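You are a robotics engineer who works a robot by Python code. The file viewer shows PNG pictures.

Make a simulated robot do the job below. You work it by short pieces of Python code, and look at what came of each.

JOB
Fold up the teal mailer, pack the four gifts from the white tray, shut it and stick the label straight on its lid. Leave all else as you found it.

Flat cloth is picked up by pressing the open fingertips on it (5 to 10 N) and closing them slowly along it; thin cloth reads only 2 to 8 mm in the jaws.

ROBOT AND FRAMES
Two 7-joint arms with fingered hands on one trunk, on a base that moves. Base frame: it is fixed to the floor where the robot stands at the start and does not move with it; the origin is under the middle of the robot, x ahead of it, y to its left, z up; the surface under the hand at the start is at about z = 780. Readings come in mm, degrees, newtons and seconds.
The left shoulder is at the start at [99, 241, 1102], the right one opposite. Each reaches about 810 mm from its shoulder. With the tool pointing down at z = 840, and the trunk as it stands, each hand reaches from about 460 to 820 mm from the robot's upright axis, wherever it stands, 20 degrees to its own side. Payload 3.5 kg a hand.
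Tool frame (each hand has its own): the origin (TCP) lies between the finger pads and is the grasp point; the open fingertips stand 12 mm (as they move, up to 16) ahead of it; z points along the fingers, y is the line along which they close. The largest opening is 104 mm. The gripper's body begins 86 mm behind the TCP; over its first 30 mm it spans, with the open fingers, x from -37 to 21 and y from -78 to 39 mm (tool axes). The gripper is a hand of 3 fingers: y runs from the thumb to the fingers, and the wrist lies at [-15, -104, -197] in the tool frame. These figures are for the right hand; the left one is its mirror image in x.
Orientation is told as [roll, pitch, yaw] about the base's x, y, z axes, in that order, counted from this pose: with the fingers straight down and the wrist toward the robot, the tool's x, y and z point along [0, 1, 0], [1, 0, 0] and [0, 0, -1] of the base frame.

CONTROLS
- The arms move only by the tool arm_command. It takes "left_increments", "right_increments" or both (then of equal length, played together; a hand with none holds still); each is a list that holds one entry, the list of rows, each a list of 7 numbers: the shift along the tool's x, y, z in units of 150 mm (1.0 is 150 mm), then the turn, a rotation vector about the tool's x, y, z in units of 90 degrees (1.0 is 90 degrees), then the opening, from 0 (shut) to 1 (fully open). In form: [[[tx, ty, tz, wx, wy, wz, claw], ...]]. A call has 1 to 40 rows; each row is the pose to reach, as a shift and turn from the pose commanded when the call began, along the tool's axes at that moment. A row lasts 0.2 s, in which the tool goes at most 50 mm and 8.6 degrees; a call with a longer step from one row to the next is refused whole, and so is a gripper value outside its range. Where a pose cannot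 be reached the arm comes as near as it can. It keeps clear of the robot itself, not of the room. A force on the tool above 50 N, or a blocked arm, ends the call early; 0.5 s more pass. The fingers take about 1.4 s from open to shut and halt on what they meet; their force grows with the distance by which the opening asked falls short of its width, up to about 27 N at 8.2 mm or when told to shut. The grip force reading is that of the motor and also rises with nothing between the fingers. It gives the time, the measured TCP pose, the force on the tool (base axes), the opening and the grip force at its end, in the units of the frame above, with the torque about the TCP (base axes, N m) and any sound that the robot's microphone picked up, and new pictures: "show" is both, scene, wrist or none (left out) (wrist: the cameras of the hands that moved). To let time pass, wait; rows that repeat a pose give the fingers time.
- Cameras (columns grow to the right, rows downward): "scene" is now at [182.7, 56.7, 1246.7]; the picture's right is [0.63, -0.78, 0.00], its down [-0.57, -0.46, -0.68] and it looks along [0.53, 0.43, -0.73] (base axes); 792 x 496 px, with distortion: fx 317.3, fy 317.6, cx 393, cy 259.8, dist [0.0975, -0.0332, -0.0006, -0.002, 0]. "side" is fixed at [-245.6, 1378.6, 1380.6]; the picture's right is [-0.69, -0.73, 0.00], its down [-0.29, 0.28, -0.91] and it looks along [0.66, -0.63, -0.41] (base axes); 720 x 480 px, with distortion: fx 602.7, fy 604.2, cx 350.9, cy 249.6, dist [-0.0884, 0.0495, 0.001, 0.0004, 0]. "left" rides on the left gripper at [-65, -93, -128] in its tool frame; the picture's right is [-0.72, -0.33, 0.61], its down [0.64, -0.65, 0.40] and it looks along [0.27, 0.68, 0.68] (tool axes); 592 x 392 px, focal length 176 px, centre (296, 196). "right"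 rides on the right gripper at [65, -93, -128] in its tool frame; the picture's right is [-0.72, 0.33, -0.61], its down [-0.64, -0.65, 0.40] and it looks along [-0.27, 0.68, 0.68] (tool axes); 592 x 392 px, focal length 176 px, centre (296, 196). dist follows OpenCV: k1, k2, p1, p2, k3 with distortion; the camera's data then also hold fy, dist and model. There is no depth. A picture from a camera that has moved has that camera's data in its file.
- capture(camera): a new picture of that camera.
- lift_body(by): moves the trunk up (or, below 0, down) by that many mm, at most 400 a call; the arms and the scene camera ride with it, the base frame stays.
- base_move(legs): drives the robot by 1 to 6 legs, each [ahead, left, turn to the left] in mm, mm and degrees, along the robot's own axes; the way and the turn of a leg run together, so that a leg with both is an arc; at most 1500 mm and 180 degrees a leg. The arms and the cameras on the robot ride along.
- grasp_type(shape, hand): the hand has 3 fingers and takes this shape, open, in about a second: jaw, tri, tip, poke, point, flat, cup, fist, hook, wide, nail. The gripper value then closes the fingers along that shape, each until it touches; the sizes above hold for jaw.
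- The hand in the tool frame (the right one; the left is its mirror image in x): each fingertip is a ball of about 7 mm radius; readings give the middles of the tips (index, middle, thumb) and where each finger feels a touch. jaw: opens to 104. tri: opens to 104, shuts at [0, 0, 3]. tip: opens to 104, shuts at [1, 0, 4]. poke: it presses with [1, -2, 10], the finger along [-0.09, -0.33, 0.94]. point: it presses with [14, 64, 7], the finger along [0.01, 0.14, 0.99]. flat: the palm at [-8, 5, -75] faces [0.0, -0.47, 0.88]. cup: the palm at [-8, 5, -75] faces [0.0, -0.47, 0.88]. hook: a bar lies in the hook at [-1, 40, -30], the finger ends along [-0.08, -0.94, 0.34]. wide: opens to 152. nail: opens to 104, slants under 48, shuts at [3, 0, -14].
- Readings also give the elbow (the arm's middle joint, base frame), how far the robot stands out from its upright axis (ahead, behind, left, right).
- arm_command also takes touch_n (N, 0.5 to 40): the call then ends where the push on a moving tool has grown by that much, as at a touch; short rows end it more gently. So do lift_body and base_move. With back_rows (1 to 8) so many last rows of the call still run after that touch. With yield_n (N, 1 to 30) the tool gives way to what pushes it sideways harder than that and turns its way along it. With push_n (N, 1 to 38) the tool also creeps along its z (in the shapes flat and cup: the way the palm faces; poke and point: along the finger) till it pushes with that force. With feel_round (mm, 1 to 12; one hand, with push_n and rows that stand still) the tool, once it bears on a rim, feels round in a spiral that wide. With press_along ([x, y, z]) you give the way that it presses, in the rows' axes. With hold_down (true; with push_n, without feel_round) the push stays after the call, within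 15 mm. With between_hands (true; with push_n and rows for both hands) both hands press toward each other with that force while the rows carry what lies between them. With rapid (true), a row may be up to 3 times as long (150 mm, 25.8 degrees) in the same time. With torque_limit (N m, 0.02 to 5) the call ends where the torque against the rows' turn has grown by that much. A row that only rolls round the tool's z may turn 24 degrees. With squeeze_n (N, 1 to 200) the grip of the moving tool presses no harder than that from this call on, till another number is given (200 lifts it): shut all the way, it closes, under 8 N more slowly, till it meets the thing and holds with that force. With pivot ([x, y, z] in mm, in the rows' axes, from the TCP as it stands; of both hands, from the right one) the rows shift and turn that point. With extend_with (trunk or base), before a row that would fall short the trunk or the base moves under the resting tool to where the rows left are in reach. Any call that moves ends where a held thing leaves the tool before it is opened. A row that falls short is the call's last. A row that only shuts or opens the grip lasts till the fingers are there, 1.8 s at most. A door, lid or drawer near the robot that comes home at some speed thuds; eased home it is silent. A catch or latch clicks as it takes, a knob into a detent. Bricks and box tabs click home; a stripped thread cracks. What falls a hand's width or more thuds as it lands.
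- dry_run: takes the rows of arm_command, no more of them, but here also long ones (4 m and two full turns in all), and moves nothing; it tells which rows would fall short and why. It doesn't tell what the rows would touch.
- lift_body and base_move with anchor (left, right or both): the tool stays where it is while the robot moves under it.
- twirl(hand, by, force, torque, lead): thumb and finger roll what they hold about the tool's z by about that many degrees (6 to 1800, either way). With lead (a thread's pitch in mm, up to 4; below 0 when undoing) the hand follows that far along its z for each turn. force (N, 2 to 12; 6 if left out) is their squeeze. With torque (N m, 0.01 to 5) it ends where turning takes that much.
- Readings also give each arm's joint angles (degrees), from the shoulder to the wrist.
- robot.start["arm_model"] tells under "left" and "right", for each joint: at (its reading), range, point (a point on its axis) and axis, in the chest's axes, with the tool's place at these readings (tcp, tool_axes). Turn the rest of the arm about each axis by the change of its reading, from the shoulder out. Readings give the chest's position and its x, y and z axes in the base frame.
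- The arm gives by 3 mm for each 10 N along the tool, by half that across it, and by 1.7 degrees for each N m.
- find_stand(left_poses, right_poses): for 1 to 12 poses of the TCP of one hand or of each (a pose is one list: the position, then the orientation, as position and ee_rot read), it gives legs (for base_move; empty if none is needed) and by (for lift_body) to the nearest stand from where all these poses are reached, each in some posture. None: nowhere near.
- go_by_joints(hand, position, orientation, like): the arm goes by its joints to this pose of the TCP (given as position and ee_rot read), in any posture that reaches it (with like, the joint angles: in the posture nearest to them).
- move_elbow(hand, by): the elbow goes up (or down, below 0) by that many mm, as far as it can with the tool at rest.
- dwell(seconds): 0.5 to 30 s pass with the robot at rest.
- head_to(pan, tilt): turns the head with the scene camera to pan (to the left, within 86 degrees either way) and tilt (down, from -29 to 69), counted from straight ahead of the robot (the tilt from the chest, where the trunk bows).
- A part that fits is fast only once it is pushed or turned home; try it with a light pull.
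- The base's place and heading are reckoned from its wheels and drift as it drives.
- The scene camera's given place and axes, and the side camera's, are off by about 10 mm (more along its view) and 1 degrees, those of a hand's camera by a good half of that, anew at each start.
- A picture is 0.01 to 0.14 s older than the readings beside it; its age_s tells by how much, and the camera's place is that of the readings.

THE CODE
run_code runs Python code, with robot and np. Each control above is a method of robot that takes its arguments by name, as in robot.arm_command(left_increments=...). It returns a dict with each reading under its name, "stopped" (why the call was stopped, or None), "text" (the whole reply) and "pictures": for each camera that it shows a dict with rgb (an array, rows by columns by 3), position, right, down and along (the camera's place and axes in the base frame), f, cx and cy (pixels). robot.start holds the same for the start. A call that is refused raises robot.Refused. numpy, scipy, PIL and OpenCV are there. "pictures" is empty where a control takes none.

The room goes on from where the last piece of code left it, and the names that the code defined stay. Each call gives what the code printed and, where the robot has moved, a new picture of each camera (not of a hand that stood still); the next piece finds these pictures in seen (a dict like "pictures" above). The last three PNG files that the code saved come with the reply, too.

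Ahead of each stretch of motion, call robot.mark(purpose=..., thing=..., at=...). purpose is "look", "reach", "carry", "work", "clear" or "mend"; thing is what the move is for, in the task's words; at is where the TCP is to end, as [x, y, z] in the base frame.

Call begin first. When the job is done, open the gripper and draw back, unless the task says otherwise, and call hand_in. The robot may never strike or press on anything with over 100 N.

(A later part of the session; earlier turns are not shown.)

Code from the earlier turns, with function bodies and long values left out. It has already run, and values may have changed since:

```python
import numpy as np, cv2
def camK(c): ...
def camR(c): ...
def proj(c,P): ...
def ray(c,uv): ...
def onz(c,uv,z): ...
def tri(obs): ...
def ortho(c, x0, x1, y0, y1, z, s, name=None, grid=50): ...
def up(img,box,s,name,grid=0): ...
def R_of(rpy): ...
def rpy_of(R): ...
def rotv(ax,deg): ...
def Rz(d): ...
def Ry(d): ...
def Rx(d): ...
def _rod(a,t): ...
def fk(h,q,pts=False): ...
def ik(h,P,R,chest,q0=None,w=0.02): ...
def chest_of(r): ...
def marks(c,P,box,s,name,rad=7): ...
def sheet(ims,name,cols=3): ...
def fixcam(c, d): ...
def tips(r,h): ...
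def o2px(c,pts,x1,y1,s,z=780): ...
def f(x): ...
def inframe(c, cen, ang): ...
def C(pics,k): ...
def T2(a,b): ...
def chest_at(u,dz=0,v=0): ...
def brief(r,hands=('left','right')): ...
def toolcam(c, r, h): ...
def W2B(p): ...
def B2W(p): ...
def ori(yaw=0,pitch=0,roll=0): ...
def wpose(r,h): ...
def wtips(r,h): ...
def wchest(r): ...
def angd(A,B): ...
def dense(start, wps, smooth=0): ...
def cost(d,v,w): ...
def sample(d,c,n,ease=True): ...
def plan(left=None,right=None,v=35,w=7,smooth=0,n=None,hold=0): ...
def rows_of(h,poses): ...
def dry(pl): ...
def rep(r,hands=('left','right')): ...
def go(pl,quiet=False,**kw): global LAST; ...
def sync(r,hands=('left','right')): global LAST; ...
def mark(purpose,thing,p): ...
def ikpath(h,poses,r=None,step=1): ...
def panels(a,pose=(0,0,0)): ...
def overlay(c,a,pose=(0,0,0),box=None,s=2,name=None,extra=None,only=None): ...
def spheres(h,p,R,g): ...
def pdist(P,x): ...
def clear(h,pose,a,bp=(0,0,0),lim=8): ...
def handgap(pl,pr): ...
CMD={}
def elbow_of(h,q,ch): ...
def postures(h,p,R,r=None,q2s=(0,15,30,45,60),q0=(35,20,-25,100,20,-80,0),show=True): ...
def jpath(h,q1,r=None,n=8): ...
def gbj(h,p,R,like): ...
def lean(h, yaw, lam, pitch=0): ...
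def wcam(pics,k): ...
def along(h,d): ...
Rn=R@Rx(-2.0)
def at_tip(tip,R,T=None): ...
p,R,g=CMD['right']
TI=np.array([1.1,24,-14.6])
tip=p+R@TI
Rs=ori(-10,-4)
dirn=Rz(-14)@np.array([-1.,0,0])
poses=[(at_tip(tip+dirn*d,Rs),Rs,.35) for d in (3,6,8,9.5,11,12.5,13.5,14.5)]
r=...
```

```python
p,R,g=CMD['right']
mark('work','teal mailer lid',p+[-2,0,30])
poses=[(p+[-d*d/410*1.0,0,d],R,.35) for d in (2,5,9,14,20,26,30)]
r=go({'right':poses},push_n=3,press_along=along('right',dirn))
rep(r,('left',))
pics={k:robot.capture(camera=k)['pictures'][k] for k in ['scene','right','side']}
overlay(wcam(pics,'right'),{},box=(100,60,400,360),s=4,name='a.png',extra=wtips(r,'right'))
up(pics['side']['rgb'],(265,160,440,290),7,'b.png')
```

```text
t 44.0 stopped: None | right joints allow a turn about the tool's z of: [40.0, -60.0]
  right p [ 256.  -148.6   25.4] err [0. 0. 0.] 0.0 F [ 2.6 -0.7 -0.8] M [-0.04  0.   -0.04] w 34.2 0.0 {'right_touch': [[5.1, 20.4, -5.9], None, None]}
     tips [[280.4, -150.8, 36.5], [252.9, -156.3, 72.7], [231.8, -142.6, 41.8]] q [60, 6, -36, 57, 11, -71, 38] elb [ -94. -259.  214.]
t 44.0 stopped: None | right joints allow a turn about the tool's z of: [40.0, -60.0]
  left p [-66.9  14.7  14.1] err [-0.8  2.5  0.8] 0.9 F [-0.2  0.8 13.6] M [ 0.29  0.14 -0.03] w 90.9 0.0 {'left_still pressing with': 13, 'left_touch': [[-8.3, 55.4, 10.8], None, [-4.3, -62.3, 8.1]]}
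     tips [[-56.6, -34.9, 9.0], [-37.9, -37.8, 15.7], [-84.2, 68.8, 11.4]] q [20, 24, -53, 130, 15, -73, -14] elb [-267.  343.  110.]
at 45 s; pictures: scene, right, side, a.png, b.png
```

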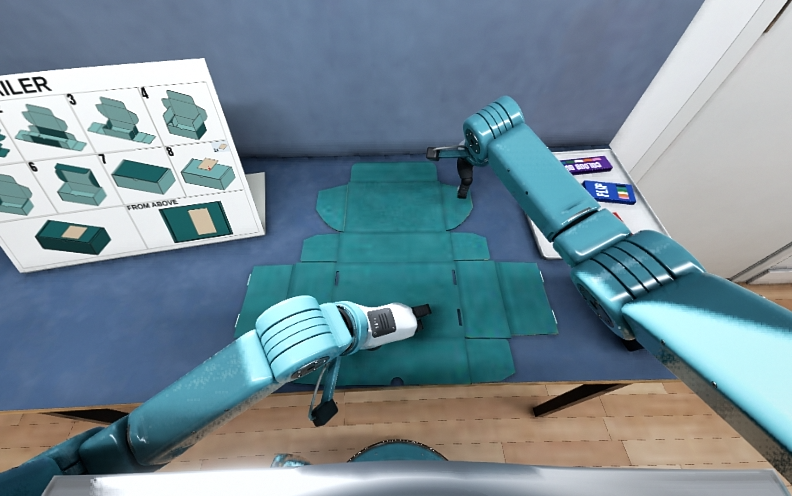

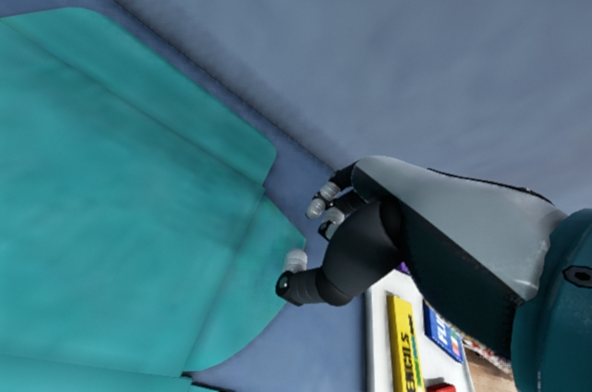

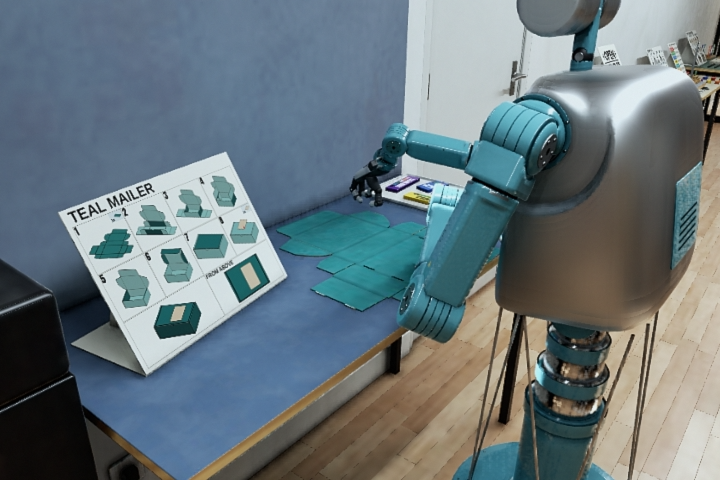

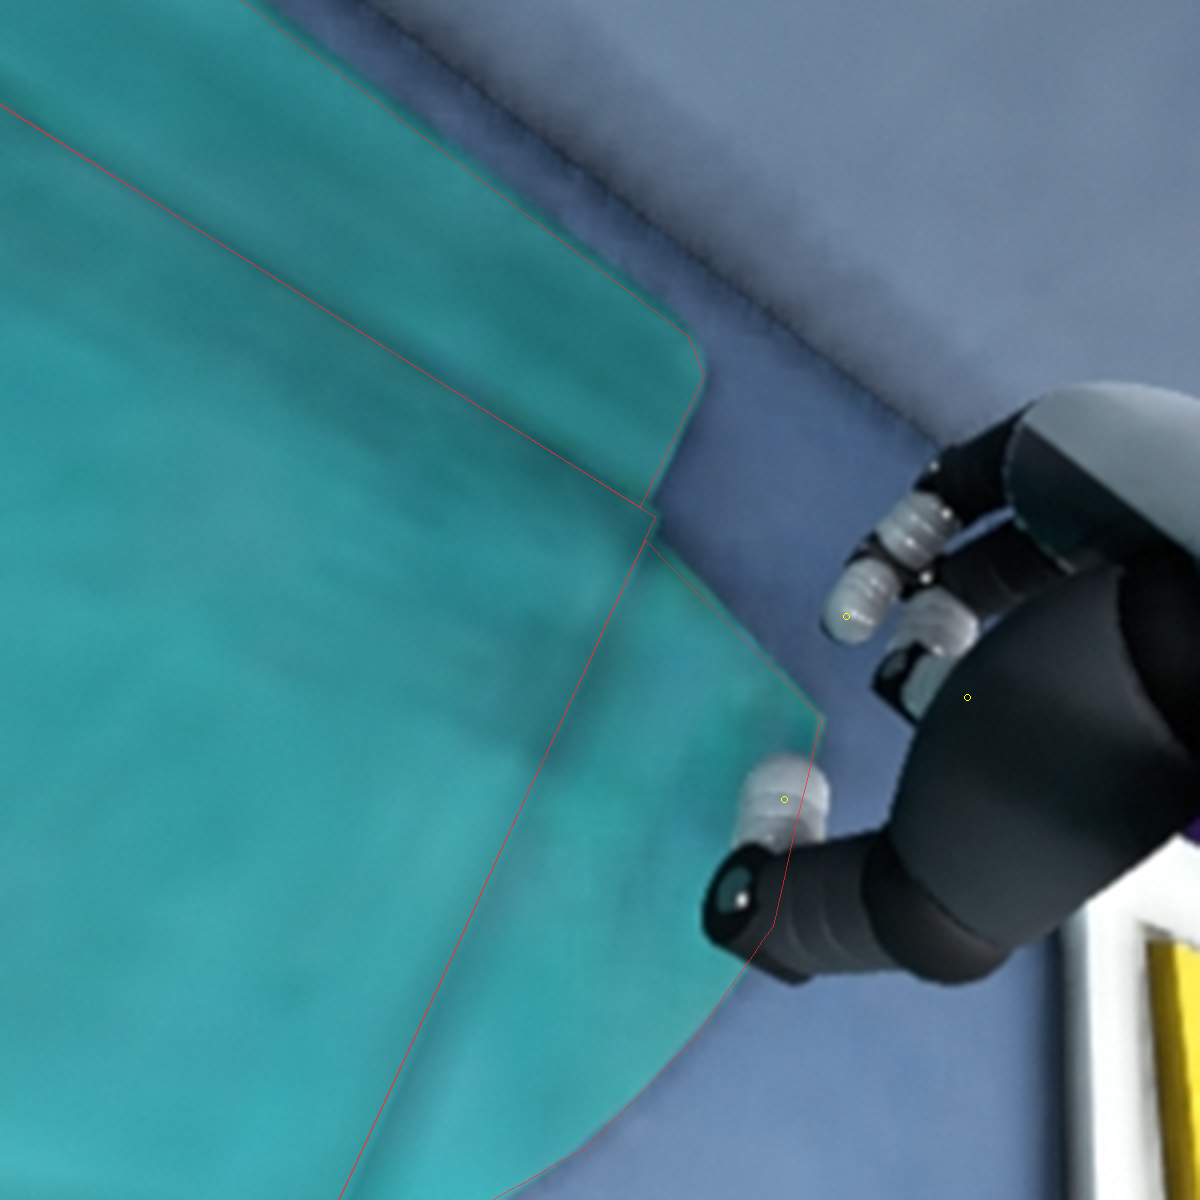

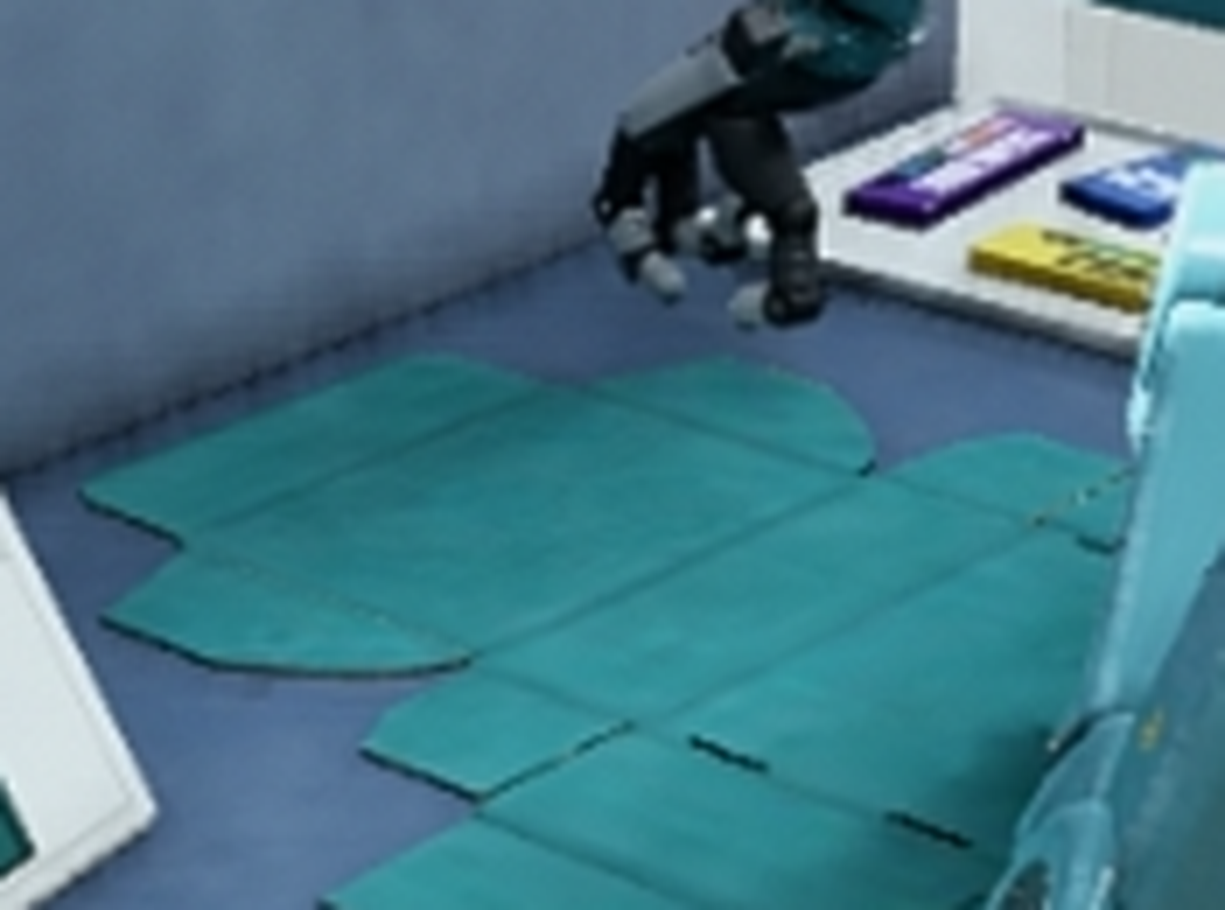

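```python
nrm=np.array([0.958,-0.286,0]);edge=np.array([282.5,-141,0])
Rs=ori(18,-4)
mark('mend','teal mailer lid',at_tip(edge+[0,0,8.3],Rs))
t0=edge+nrm*12
go(plan(right=[(at_tip(t0+[0,0,24],ori(8,-4)),ori(8,-4),.35),(at_tip(t0+[0,0,10],Rs),Rs,.35)],v=12,smooth=6),quiet=True)
p,R,g=CMD['right']
r=go({'right':[(p,R,g)]*4},push_n=3,press_along=along('right',(0,0,-1)))
p,R,g=CMD['right'];tip=p+R@TI
poses=[(at_tip(tip-nrm*d,Rs),Rs,.35) for d in (3,5.5,7,8.5,10,11,12,13)]
r=go({'right':poses},push_n=3,press_along=along('right',(0,0,-1)),touch_n=6)
rep(r,('left',))
overlay(wcam(robot.capture(camera='right')['pictures'],'right'),{},box=(260,160,360,280),s=9,name='a.png',extra=wtips(r,'right'))
```

```text
t 48.9 stopped: None | right joints allow a turn about the tool's z of: [50.0, -10.0]
  right p [ 271.1 -152.4   -5.7] err [0. 0. 0.] 0.0 F [-1.   0.3  2.4] M [-0.01 -0.05  0.01] w 35.9 0.1 {'right_mean force': [-0.29, -0.1, 1.09], 'right_touch': [[4.9, 20.9, -7.1], None, [-1.5, -20.0, -7.1]]}
     tips [[295.3, -142.9, 6.4], [272.1, -160.4, 41.6], [247.0, -158.2, 10.8]] q [64, 6, -35, 40, 32, -55, -2] elb [ -77. -258.  232.]
t 51.6 stopped: stopped in row 8 (right hand): the force on the tool changed by as much as was asked; the commanded pose now lies on the row's line, as far along as the tool got | right joints allow a turn about the tool's z of: [60.0, -20.0] / stopped in row 8 (right hand): the force on the tool changed by as much as was asked; the commanded pose now lies on the row's line, as far along as the tool got
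  right p [ 261.7 -152.4   -3.9] err [0. 0. 0.] 0.0 F [ 3.8 -1.3 -0.5] M [-0.02  0.02 -0.05] w 36.7 0.0 {'right_touch': [[4.0, 23.0, -6.0], None, None]}
     tips [[286.5, -143.5, 6.9], [262.6, -160.6, 43.4], [237.4, -159.3, 12.9]] q [61, 8, -35, 47, 31, -58, 1] elb [ -87. -268.  222.]
t 51.6 stopped: stopped in row 8 (right hand): the force on the tool changed by as much as was asked; the commanded pose now lies on the row's line, as far along as the tool got | right joints allow a turn about the tool's z of: [60.0, -20.0] / stopped in row 8 (right hand): the force on the tool changed by as much as was asked; the commanded pose now lies on the row's line, as far along as the tool got
  left p [-69.2  14.2  12.7] err [-3.1  2.  -0.6] 1.9 F [-1.5 -1.1 13.5] M [0.78 0.28 0.08] w 90.1 0.0 {'left_still pressing with': 13, 'left_touch': [None, None, [-4.3, -62.9, 7.8]]}
     tips [[-56.3, -42.7, 8.8], [-39.8, -38.1, 13.2], [-85.8, 68.6, 10.7]] q [20, 24, -54, 130, 15, -74, -14] elb [-263.  338.  111.]
at 52 s; pictures: scene, right, side, a.png
```

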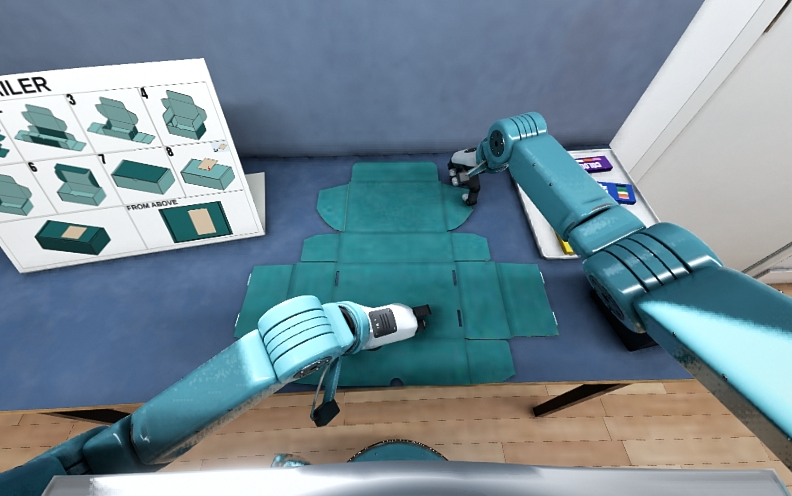

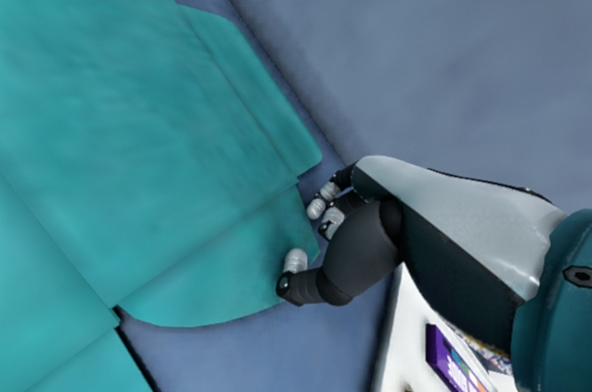

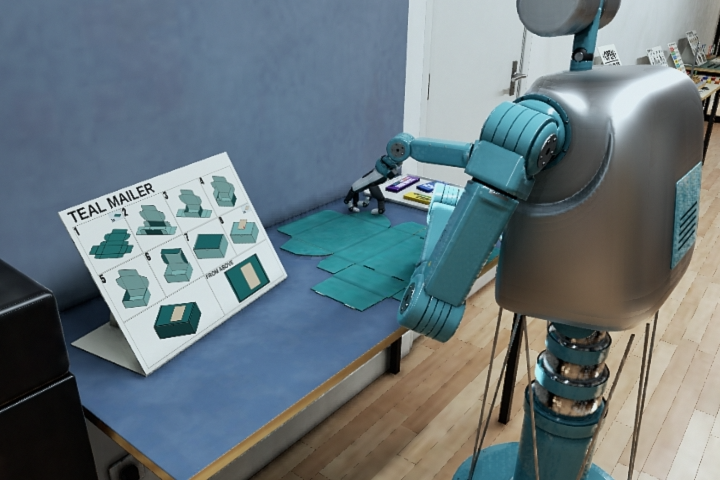

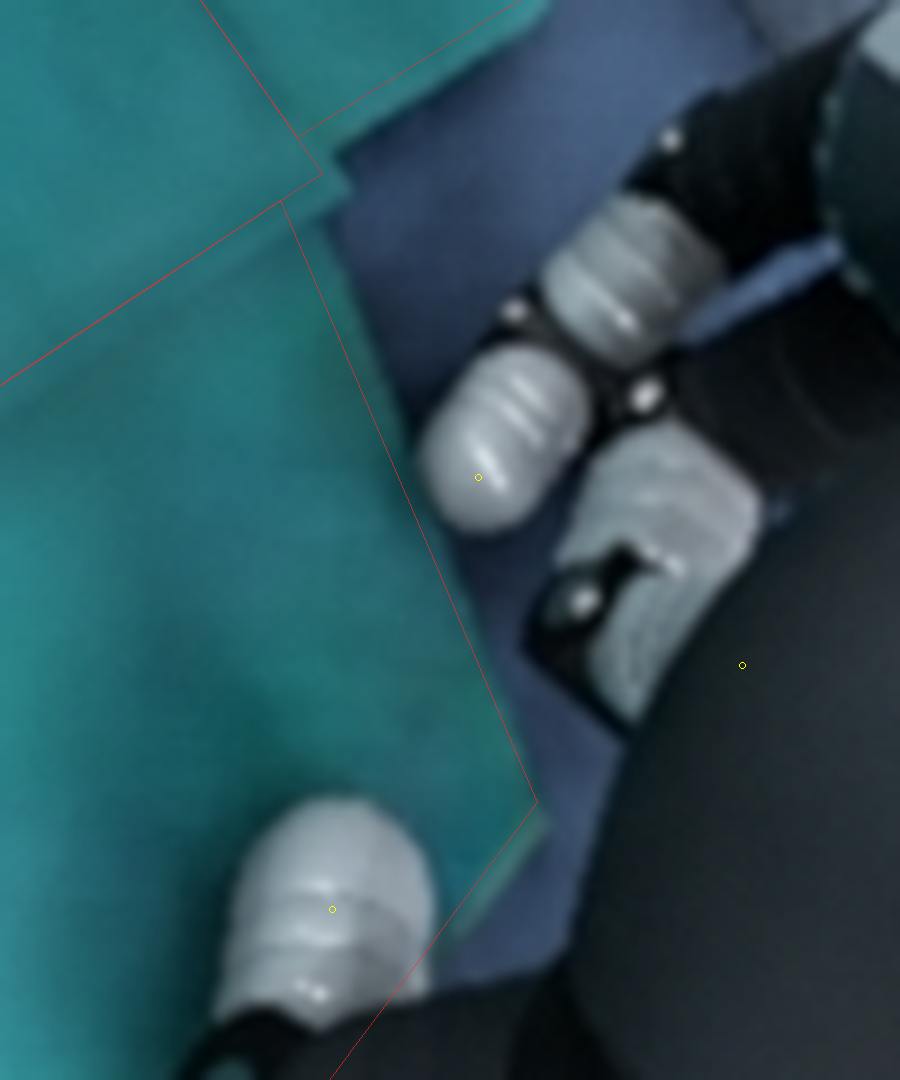

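```python
sync(LAST,('left',));p,R,g=CMD['left']
mark('work','teal mailer',p)
r=go({'left':[(p,R@Rx(1.0),1),(p,R@Rx(1.8),1),(p,R@Rx(1.8),1),(p,R@Rx(1.8),1)]},push_n=14,press_along=along('left',(0,0,-1)),hold_down=True)
sync(r,('right',));p,R,g=CMD['right']
rep(r,('right',))
def arc_about(p,u0,deg,z0=1.):
    c=np.array([u0,0,z0]);return c+Ry(-deg)@(np.array(p,float)-c)
NAIL=np.array([4.6,20.6,-6.2])
n0=p+R@NAIL
mark('work','teal mailer lid',p+[-8,0,55])
poses=[(p,R,g)]*2+[(arc_about(n0,95,a)-R@NAIL,R,g) for a in (0.7,2,4,6,8,10,12,14,16)]
r=go({'right':poses},push_n=5,press_along=along('right',Ry(-8)@-nrm),hold_down=True)
rep(r,('left',))
pics={k:robot.capture(camera=k)['pictures'][k] for k in ['scene','right','side']}
up(pics['side']['rgb'],(265,140,440,290),7,'b.png')
```

```text
t 54.0 stopped: None | left joints allow a turn about the tool's z of: [240.0, -30.0]
  left p [-67.1  13.4  13.2] err [0. 0. 0.] 0.0 F [-1.2  1.9 15.7] M [0.23 0.15 0.03] w 90.8 0.1 {'left_mean force': [-1.87, 1.45, 14.11], 'left_still pressing with': 14, 'left_touch': [[-9.0, 62.5, 7.1], None, [-5.5, -62.3, 8.0]]}
     tips [[-53.3, -44.7, 9.4], [-37.5, -38.8, 13.1], [-85.1, 67.6, 11.4]] q [20, 23, -54, 129, 14, -75, -14] elb [-265.  334.  109.]
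t 54.0 stopped: None | left joints allow a turn about the tool's z of: [240.0, -30.0]
  right p [ 262.  -152.5   -3.4] err [0. 0. 0.] 0.0 F [ 4.8 -2.6 -0.5] M [ 0.03  0.04 -0.11] w 36.3 0.0 {'right_mean force': [5.1, -1.67, -0.2], 'right_touch': [[4.7, 21.4, -7.6], None, None]}
     tips [[286.4, -144.1, 8.9], [263.0, -160.7, 43.9], [237.5, -158.8, 12.9]] q [61, 8, -35, 47, 31, -58, 1] elb [ -91. -272.  220.]
t 56.9 stopped: None | right joints allow a turn about the tool's z of: [70.0, -40.0]
  right p [ 253.7 -150.7   46.2] err [0. 0. 0.] 0.0 F [ 4.5 -1.8  0.5] M [ 0.01  0.05 -0.02] w 35.5 0.0 {'right_still pressing with': 5, 'right_touch': [[4.4, 21.8, -5.9], None, None]}
     tips [[277.6, -141.0, 58.3], [254.6, -158.8, 93.5], [229.2, -157.0, 62.5]] q [61, 11, -34, 59, 31, -68, 5] elb [ -90. -287.  220.]
t 56.9 stopped: None | right joints allow a turn about the tool's z of: [70.0, -40.0]
  left p [-66.9  11.6  14.2] err [ 0.2 -1.7  1. ] 0.8 F [-0.8 -0.3 15.5] M [-0.27  0.06  0.01] w 91.7 0.0 {'left_still pressing with': 14, 'left_touch': [[-10.2, 58.1, 9.7], None, [-6.0, -63.3, 7.9]]}
     tips [[-55.0, -40.1, 9.0], [-37.2, -40.4, 14.9], [-85.9, 66.0, 11.4]] q [20, 23, -54, 130, 14, -74, -14] elb [-264.  335.  107.]
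at 58 s; pictures: scene, right, side, b.png
```

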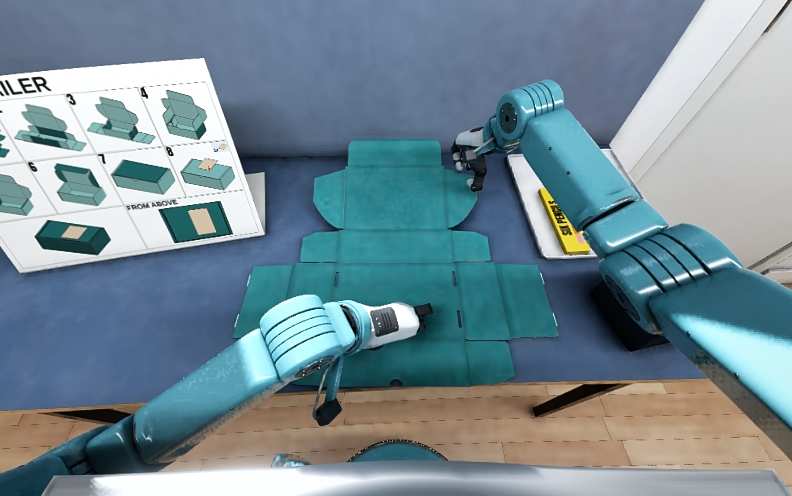

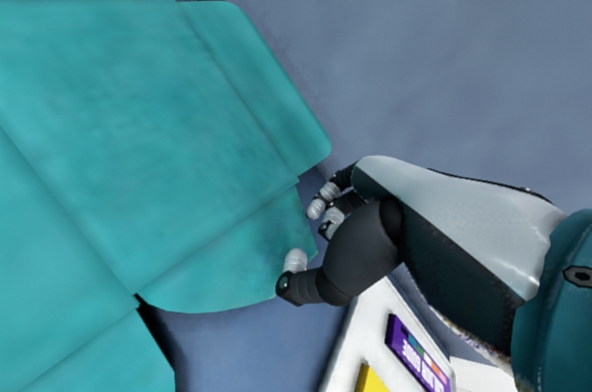

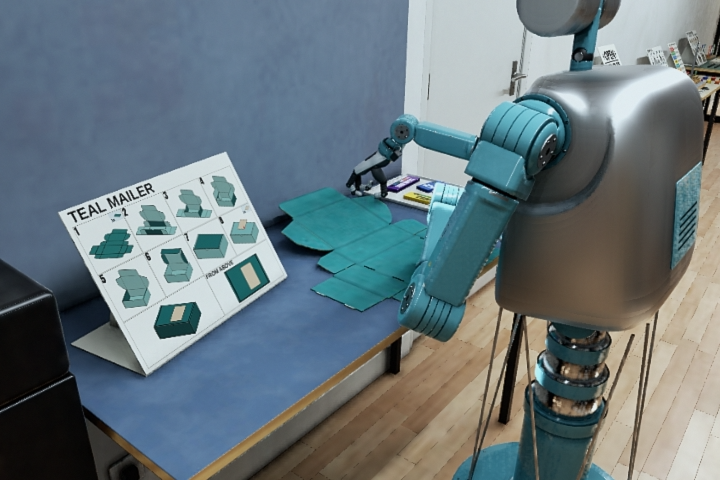

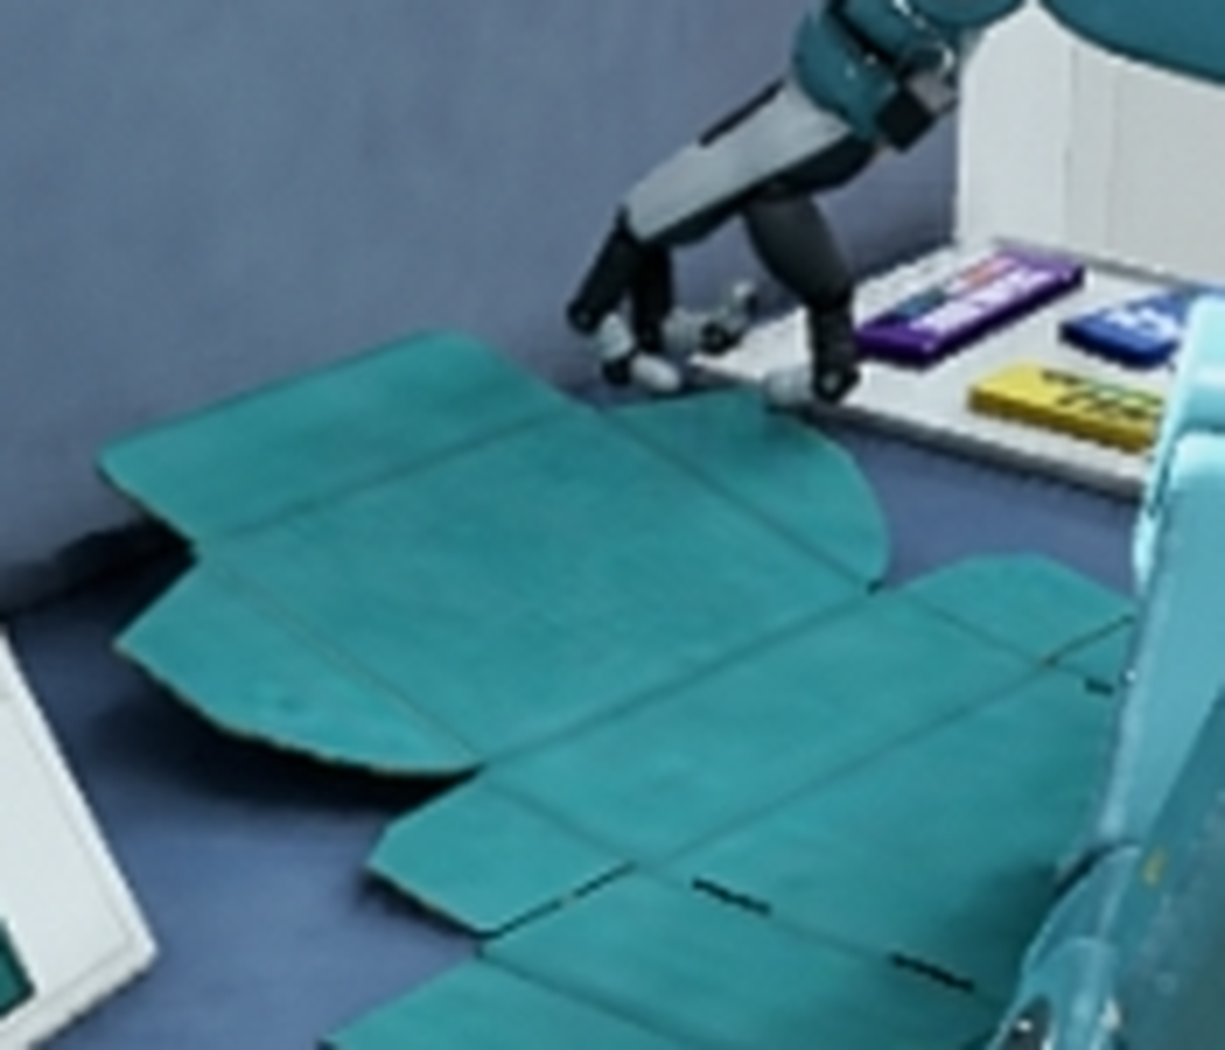

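```python
lib7=r'''
from scipy.optimize import minimize
from scipy.ndimage import map_coordinates, gaussian_filter
def grads(rgb,sig):
    f=rgb.astype(float);L=np.log(f+12)
    ch=[(L[...,1]-L[...,2])*4,(L[...,1]-L[...,0])*1.5,L[...,1]*1.2]
    return [(gaussian_filter(c,sig,order=(0,1))*sig,gaussian_filter(c,sig,order=(1,0))*sig) for c in ch]
def edge_pts(PN,names,cnt=None):
    P=[];T=[];K=[];cn={}
    for n in names:
        Q=PN[n]
        for i,(a,b) in enumerate(zip(Q,np.roll(Q,-1,0))):
            L=np.linalg.norm(b-a);m=max(int(L/7),1) if cnt is None else cnt[(n,i)];cn[(n,i)]=m
            t=(np.arange(m)+.5)/m;P.append(a+(b-a)*t[:,None]);T.append(np.tile((b-a)/L,(m,1)));K+=[n]*m
    return np.concatenate(P),np.concatenate(T),np.array(K),cn
def visible(c,P,K,PN,sph=()):
    o=c['position'];d=P-o;ok=np.ones(len(P),bool);L=np.linalg.norm(d,axis=1)
    for n,Q in PN.items():
        nr=np.cross(Q[1]-Q[0],Q[2]-Q[1]);nr/=np.linalg.norm(nr);den=d@nr;t=((Q[0]-o)@nr)/np.where(abs(den)<1e-9,1e-9,den)
        X=o+d*t[:,None];E=np.roll(Q,-1,0)-Q
        sg=np.einsum('ijk,k->ij',np.cross(E[None],X[:,None]-Q[None]),nr)
        ins=(sg>0).all(1)|(sg<0).all(1)
        ok&=~(ins&(t>0)&((1-t)*L>6)&(K!=n))
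    for s,r in sph:
        t=np.clip(((s-o)@d.T)/L**2,0,1);ok&=np.linalg.norm(o+d*t[:,None]-s,axis=1)>r
    return ok
def robot_spheres(r,skip=None):
    out=[];ch=wchest(r)
    for h in ('left','right'):
        p,R=wpose(r,h)
        for c,rad,n in spheres(h,p,R,min(r[h+'_grip_width']/104,1)):
            if not(skip==h and n in('cam','wrist','collar')): out.append((c,rad+2))
        P,RR,J,A=fk(h,r[h+'_joint angles'],True);J=ch[0]+J@ch[1].T
        if skip!=h:
            for a,b,rad in ((J[1],J[3],58),(J[3],J[5],45)):
                for t in np.linspace(0,1,8):out.append((a*(1-t)+b*t,rad))
    return out
def snap(ks=('scene','side','left','right')):
    o={}
    for k in ks:
        r=robot.capture(camera=k);o[k]=r['pictures'][k]
    return o
def fit(pics,A,pose,free,ks=None,names=None,sigs=(3,1.6,1.0),r=None):
    r=r or LAST;A=dict(A);pose=list(pose);ks=ks or list(pics);cs={k:wcam(pics,k) for k in ks}
    def unpack(x):
        a=dict(A);p=list(pose)
        for n,v in zip(free,x):
            if n in('u','v','yaw'):p[('u','v','yaw').index(n)]=v*(.4 if n=='yaw' else 1)
            else:a[n]=v
        return a,p
    x=np.array([pose[('u','v','yaw').index(n)]/(.4 if n=='yaw' else 1) if n in('u','v','yaw') else A.get(n,0.) for n in free],float)
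    for sig in sigs:
        a,p=unpack(x);PN=panels(a,p);nm=names or list(PN);P,T,K,cn=edge_pts(PN,nm)
        G={k:grads(cs[k]['rgb'],sig) for k in ks}
        V={k:visible(cs[k],P,K,PN,robot_spheres(r,k)) for k in ks}
        def f(x):
            a,p=unpack(x);P,T,K,_=edge_pts(panels(a,p),nm,cn);s=0
            for k in ks:
                uv=proj(cs[k],P[V[k]]);t=proj(cs[k],(P+T)[V[k]])-uv;ok=~np.isnan(t).any(1)
                if not ok.any():continue
                uv=uv[ok];t=t[ok];t/=np.linalg.norm(t,axis=1,keepdims=True)+1e-9;co=[uv[:,1],uv[:,0]]
                e=sum((map_coordinates(gx,co,order=1)*-t[:,1]+map_coordinates(gy,co,order=1)*t[:,0])**2 for gx,gy in G[k])
                s+=np.tanh(np.sqrt(e)/.25).sum()
            return -s
        n=len(x);res=minimize(f,x,method='Nelder-Mead',options=dict(initial_simplex=np.vstack([x,x+np.eye(n)*sig*1.2]),xatol=.15,fatol=.05,maxfev=110*n));x=res.x
    a,p=unpack(x);a={k:round(float(v),1) for k,v in a.items()};p=[round(float(v),2) for v in p];print('fit',a,p,round(-res.fun));return a,p
def autobox(c,A,pose,m=14):
    uv=proj(c,np.concatenate(list(panels(A,pose).values())));uv=uv[~np.isnan(uv).any(1)];h,w=c['rgb'].shape[:2]
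    lo=np.clip(uv.min(0)-m,0,[w-20,h-20]).astype(int);hi=np.clip(uv.max(0)+m,lo+20,[w,h]).astype(int);return (lo[0],lo[1],hi[0],hi[1])
def show(pics,A,pose,ks=None,name='a.png',W=800,draw=True,cols=2):
    ims=[]
    for k in ks or list(pics):
        c=wcam(pics,k);b=autobox(c,A,pose);s=min(W/(b[2]-b[0]),W*.8/(b[3]-b[1]))
        ims.append(overlay(c,A if draw else None,pose,b,s,extra=np.r_[wtips(LAST,'left'),wtips(LAST,'right')] if draw else None))
    sheet(ims,name,cols)
'''
open('lib7.py','w').write(lib7); exec(lib7)
import time;t=time.time()
pics=snap()
A,BP=fit(pics,dict(b=8,lid=12,dR=3),(0,0,-.5),['u','v','yaw','b','lid','tuck','dR','dL']);print(time.time()-t)
show(pics,A,BP)
```

```text
fit {'b': 9.2, 'lid': 5.5, 'dR': 4.9, 'tuck': 7.1, 'dL': 2.6} [-1.3, 1.45, -0.6] 842
19.16328716278076
at 61 s; pictures: a.png
```

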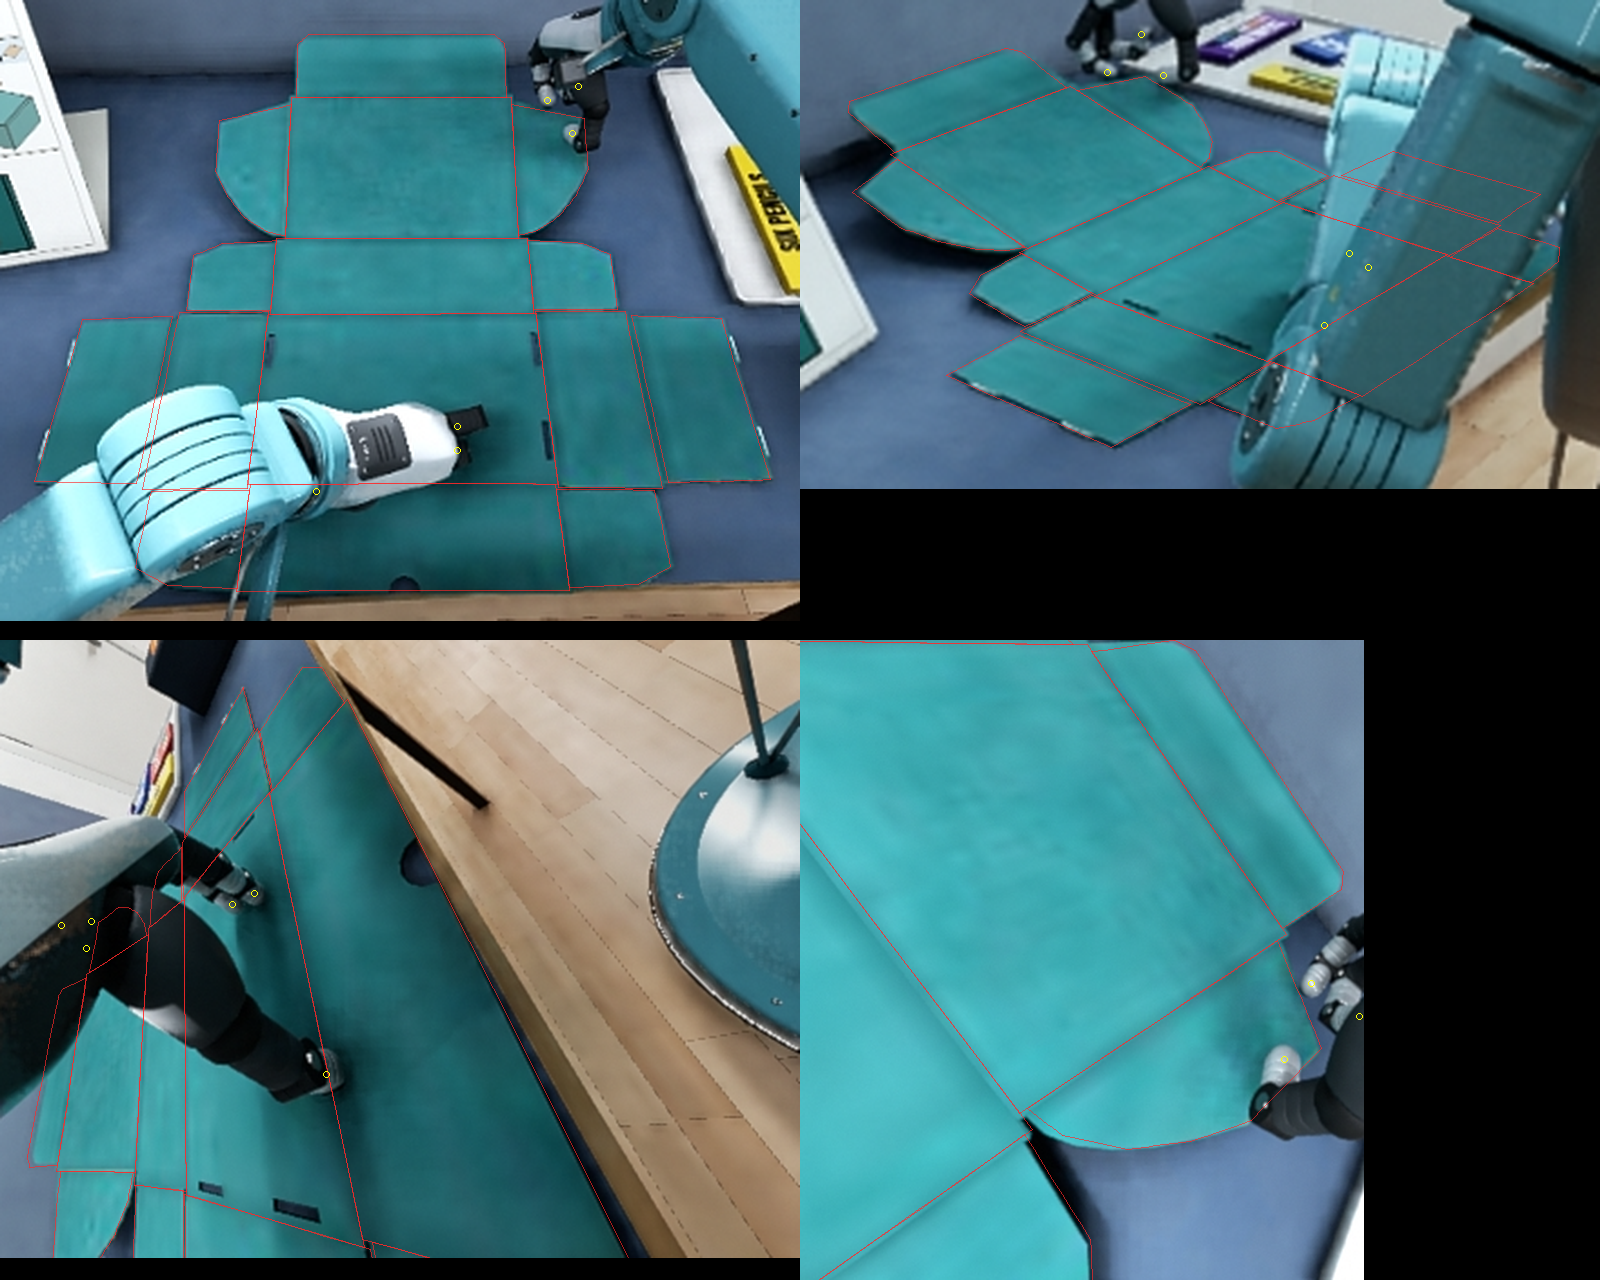

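```python
def arc_seg(dth,n,P,rot=0.3,u0=78,h='right'):
    sync(LAST,(h,));p,R,g=CMD[h];n0=p+R@NAIL
    th=np.degrees(np.arctan2(n0[2]-1,n0[0]-u0))
    print('chord',round(float(np.hypot(n0[2]-1,n0[0]-u0)),1),'angle',round(float(th),1))
    poses=[]
    for k in range(1,n+1):
        a=dth*k/n;Rn=Ry(-a*rot)@R;poses.append((arc_about(n0,u0,a)-Rn@NAIL,Rn,g))
    r=go({h:poses},push_n=P,press_along=along(h,Ry(-(th+dth*.4))@-nrm),hold_down=True)
    return r
mark('work','teal mailer back wall',(180,-150,170))
r=arc_seg(20,6,4.5)
if r.get('right_touch'): r=arc_seg(20,6,4.5)
p,R=wpose(r,'right');n0=p+R@NAIL;print(n0,np.hypot(n0[2]-1,n0[0]-78),np.degrees(np.arctan2(n0[2]-1,n0[0]-78)))
pics=snap()
```

```text
chord 200.6 angle 14.5
t 62.8 stopped: None | right joints allow a turn about the tool's z of: [100.0, -70.0]
  right p [ 221.1 -147.8  107.4] err [0. 0. 0.] 0.0 F [0.2 0.1 0.3] M [-0.02 -0.03 -0.03] w 35.4 0.0 {'right_still pressing with': 4.5}
     tips [[243.5, -137.9, 121.9], [217.0, -155.8, 154.6], [194.9, -154.2, 121.0]] q [56, 17, -33, 84, 28, -78, 12] elb [-115. -315.  203.]
[ 238.90550682 -136.85907921  114.1509383 ] 196.70718584384034 35.115407455407684
at 64 s; pictures: scene, right, side
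```

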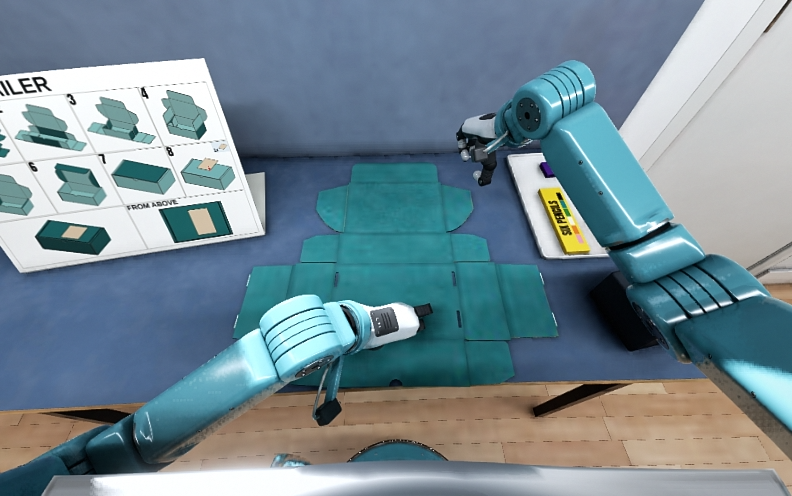

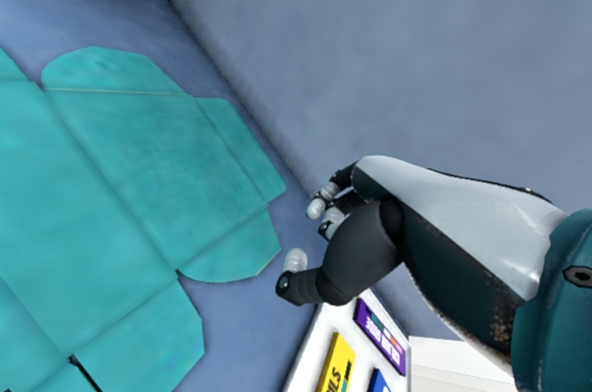

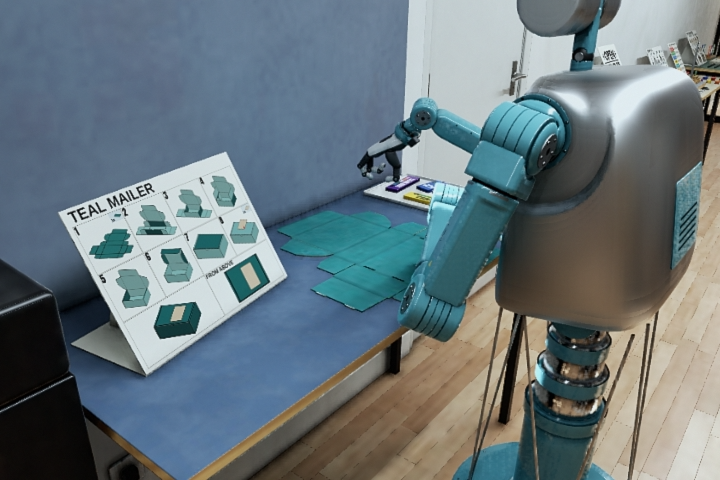

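```python
sync(LAST)
Rs=ori(10,-4);edge=np.array([286.5,-127,0]);t0=edge+nrm*11
Rh=lean('left',-86,10)@Rx(-0.8)
pL=CMD['left'][0]
mark('mend','teal mailer',at_tip(t0+[0,0,9],Rs))
pl=plan(left=[(pL+[5,0,18],CMD['left'][1],1),((20,8,30),Rh,1)],right=[(at_tip(t0+[0,0,35],Rs),Rs,.35),(at_tip(t0+[0,0,10],Rs),Rs,.35)],v=22,smooth=10)
go(pl)
p,R,g=CMD['right']
r=go({'right':[(p,R,g)]*3},push_n=2.5,press_along=along('right',(0,0,-1)),quiet=True)
p,R,g=CMD['right']
mark('work','teal mailer',p+[-28,0,0])
r=go({'right':[(p+[-d,0.1*d,0],R,g) for d in (3,7,12,17,22,26,28)]},push_n=2.5,press_along=along('right',(0,0,-1)))
pics=snap()
A,BP=fit(pics,{},(-14,2,-3),['u','v','yaw'],ks=['scene','left','right'],sigs=(5,2.5,1.2))
show(pics,A,BP)
```

```text
t 66.7 stopped: None | left joints allow a turn about the tool's z of: [180.0, -80.0] / right joints allow a turn about the tool's z of: [40.0, -30.0]
  left p [20.4 12.4 22.7] err [ 0.4  4.4 -7.3] 1.4 F [ 0.2  0.2 -0.7] M [ 0.01 -0.01  0.01] w 95.3 0.0 
     tips [[18.1, -45.0, 17.5], [37.1, -45.2, 19.9], [15.6, 71.1, 22.0]] q [39, 20, -48, 107, 49, -74, -33] elb [-173.  324.  146.]
  right p [ 263.9 -133.7   -3.6] err [-8.8  1.9 -0.7] 0.5 F [ 1.7 -2.   7.4] M [ 0.06 -0.13 -0.02] w 36.4 0.1 {'right_touch': [[6.6, 21.3, -9.1], None, None]}
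     tips [[288.1, -128.1, 10.6], [263.6, -142.2, 43.6], [238.7, -136.5, 12.7]] q [61, 4, -35, 46, 23, -58, 12] elb [ -89. -248.  222.]
t 69.8 stopped: None | right joints allow a turn about the tool's z of: [60.0, -50.0]
  right p [ 236.  -131.8   -1.8] err [0. 0. 0.] 0.0 F [ 0.9 -1.5  1.3] M [-0.   -0.04 -0.06] w 35.7 0.0 {'right_touch': [[5.3, 21.1, -5.9], None, None]}
     tips [[261.5, -125.1, 10.6], [236.0, -140.1, 45.5], [210.9, -134.6, 14.6]] q [54, 8, -35, 61, 21, -65, 17] elb [-110. -269.  193.]
fit {} [-1.08, -0.12, -0.39] 570
at 71 s; pictures: scene, right, left, side, a.png
```

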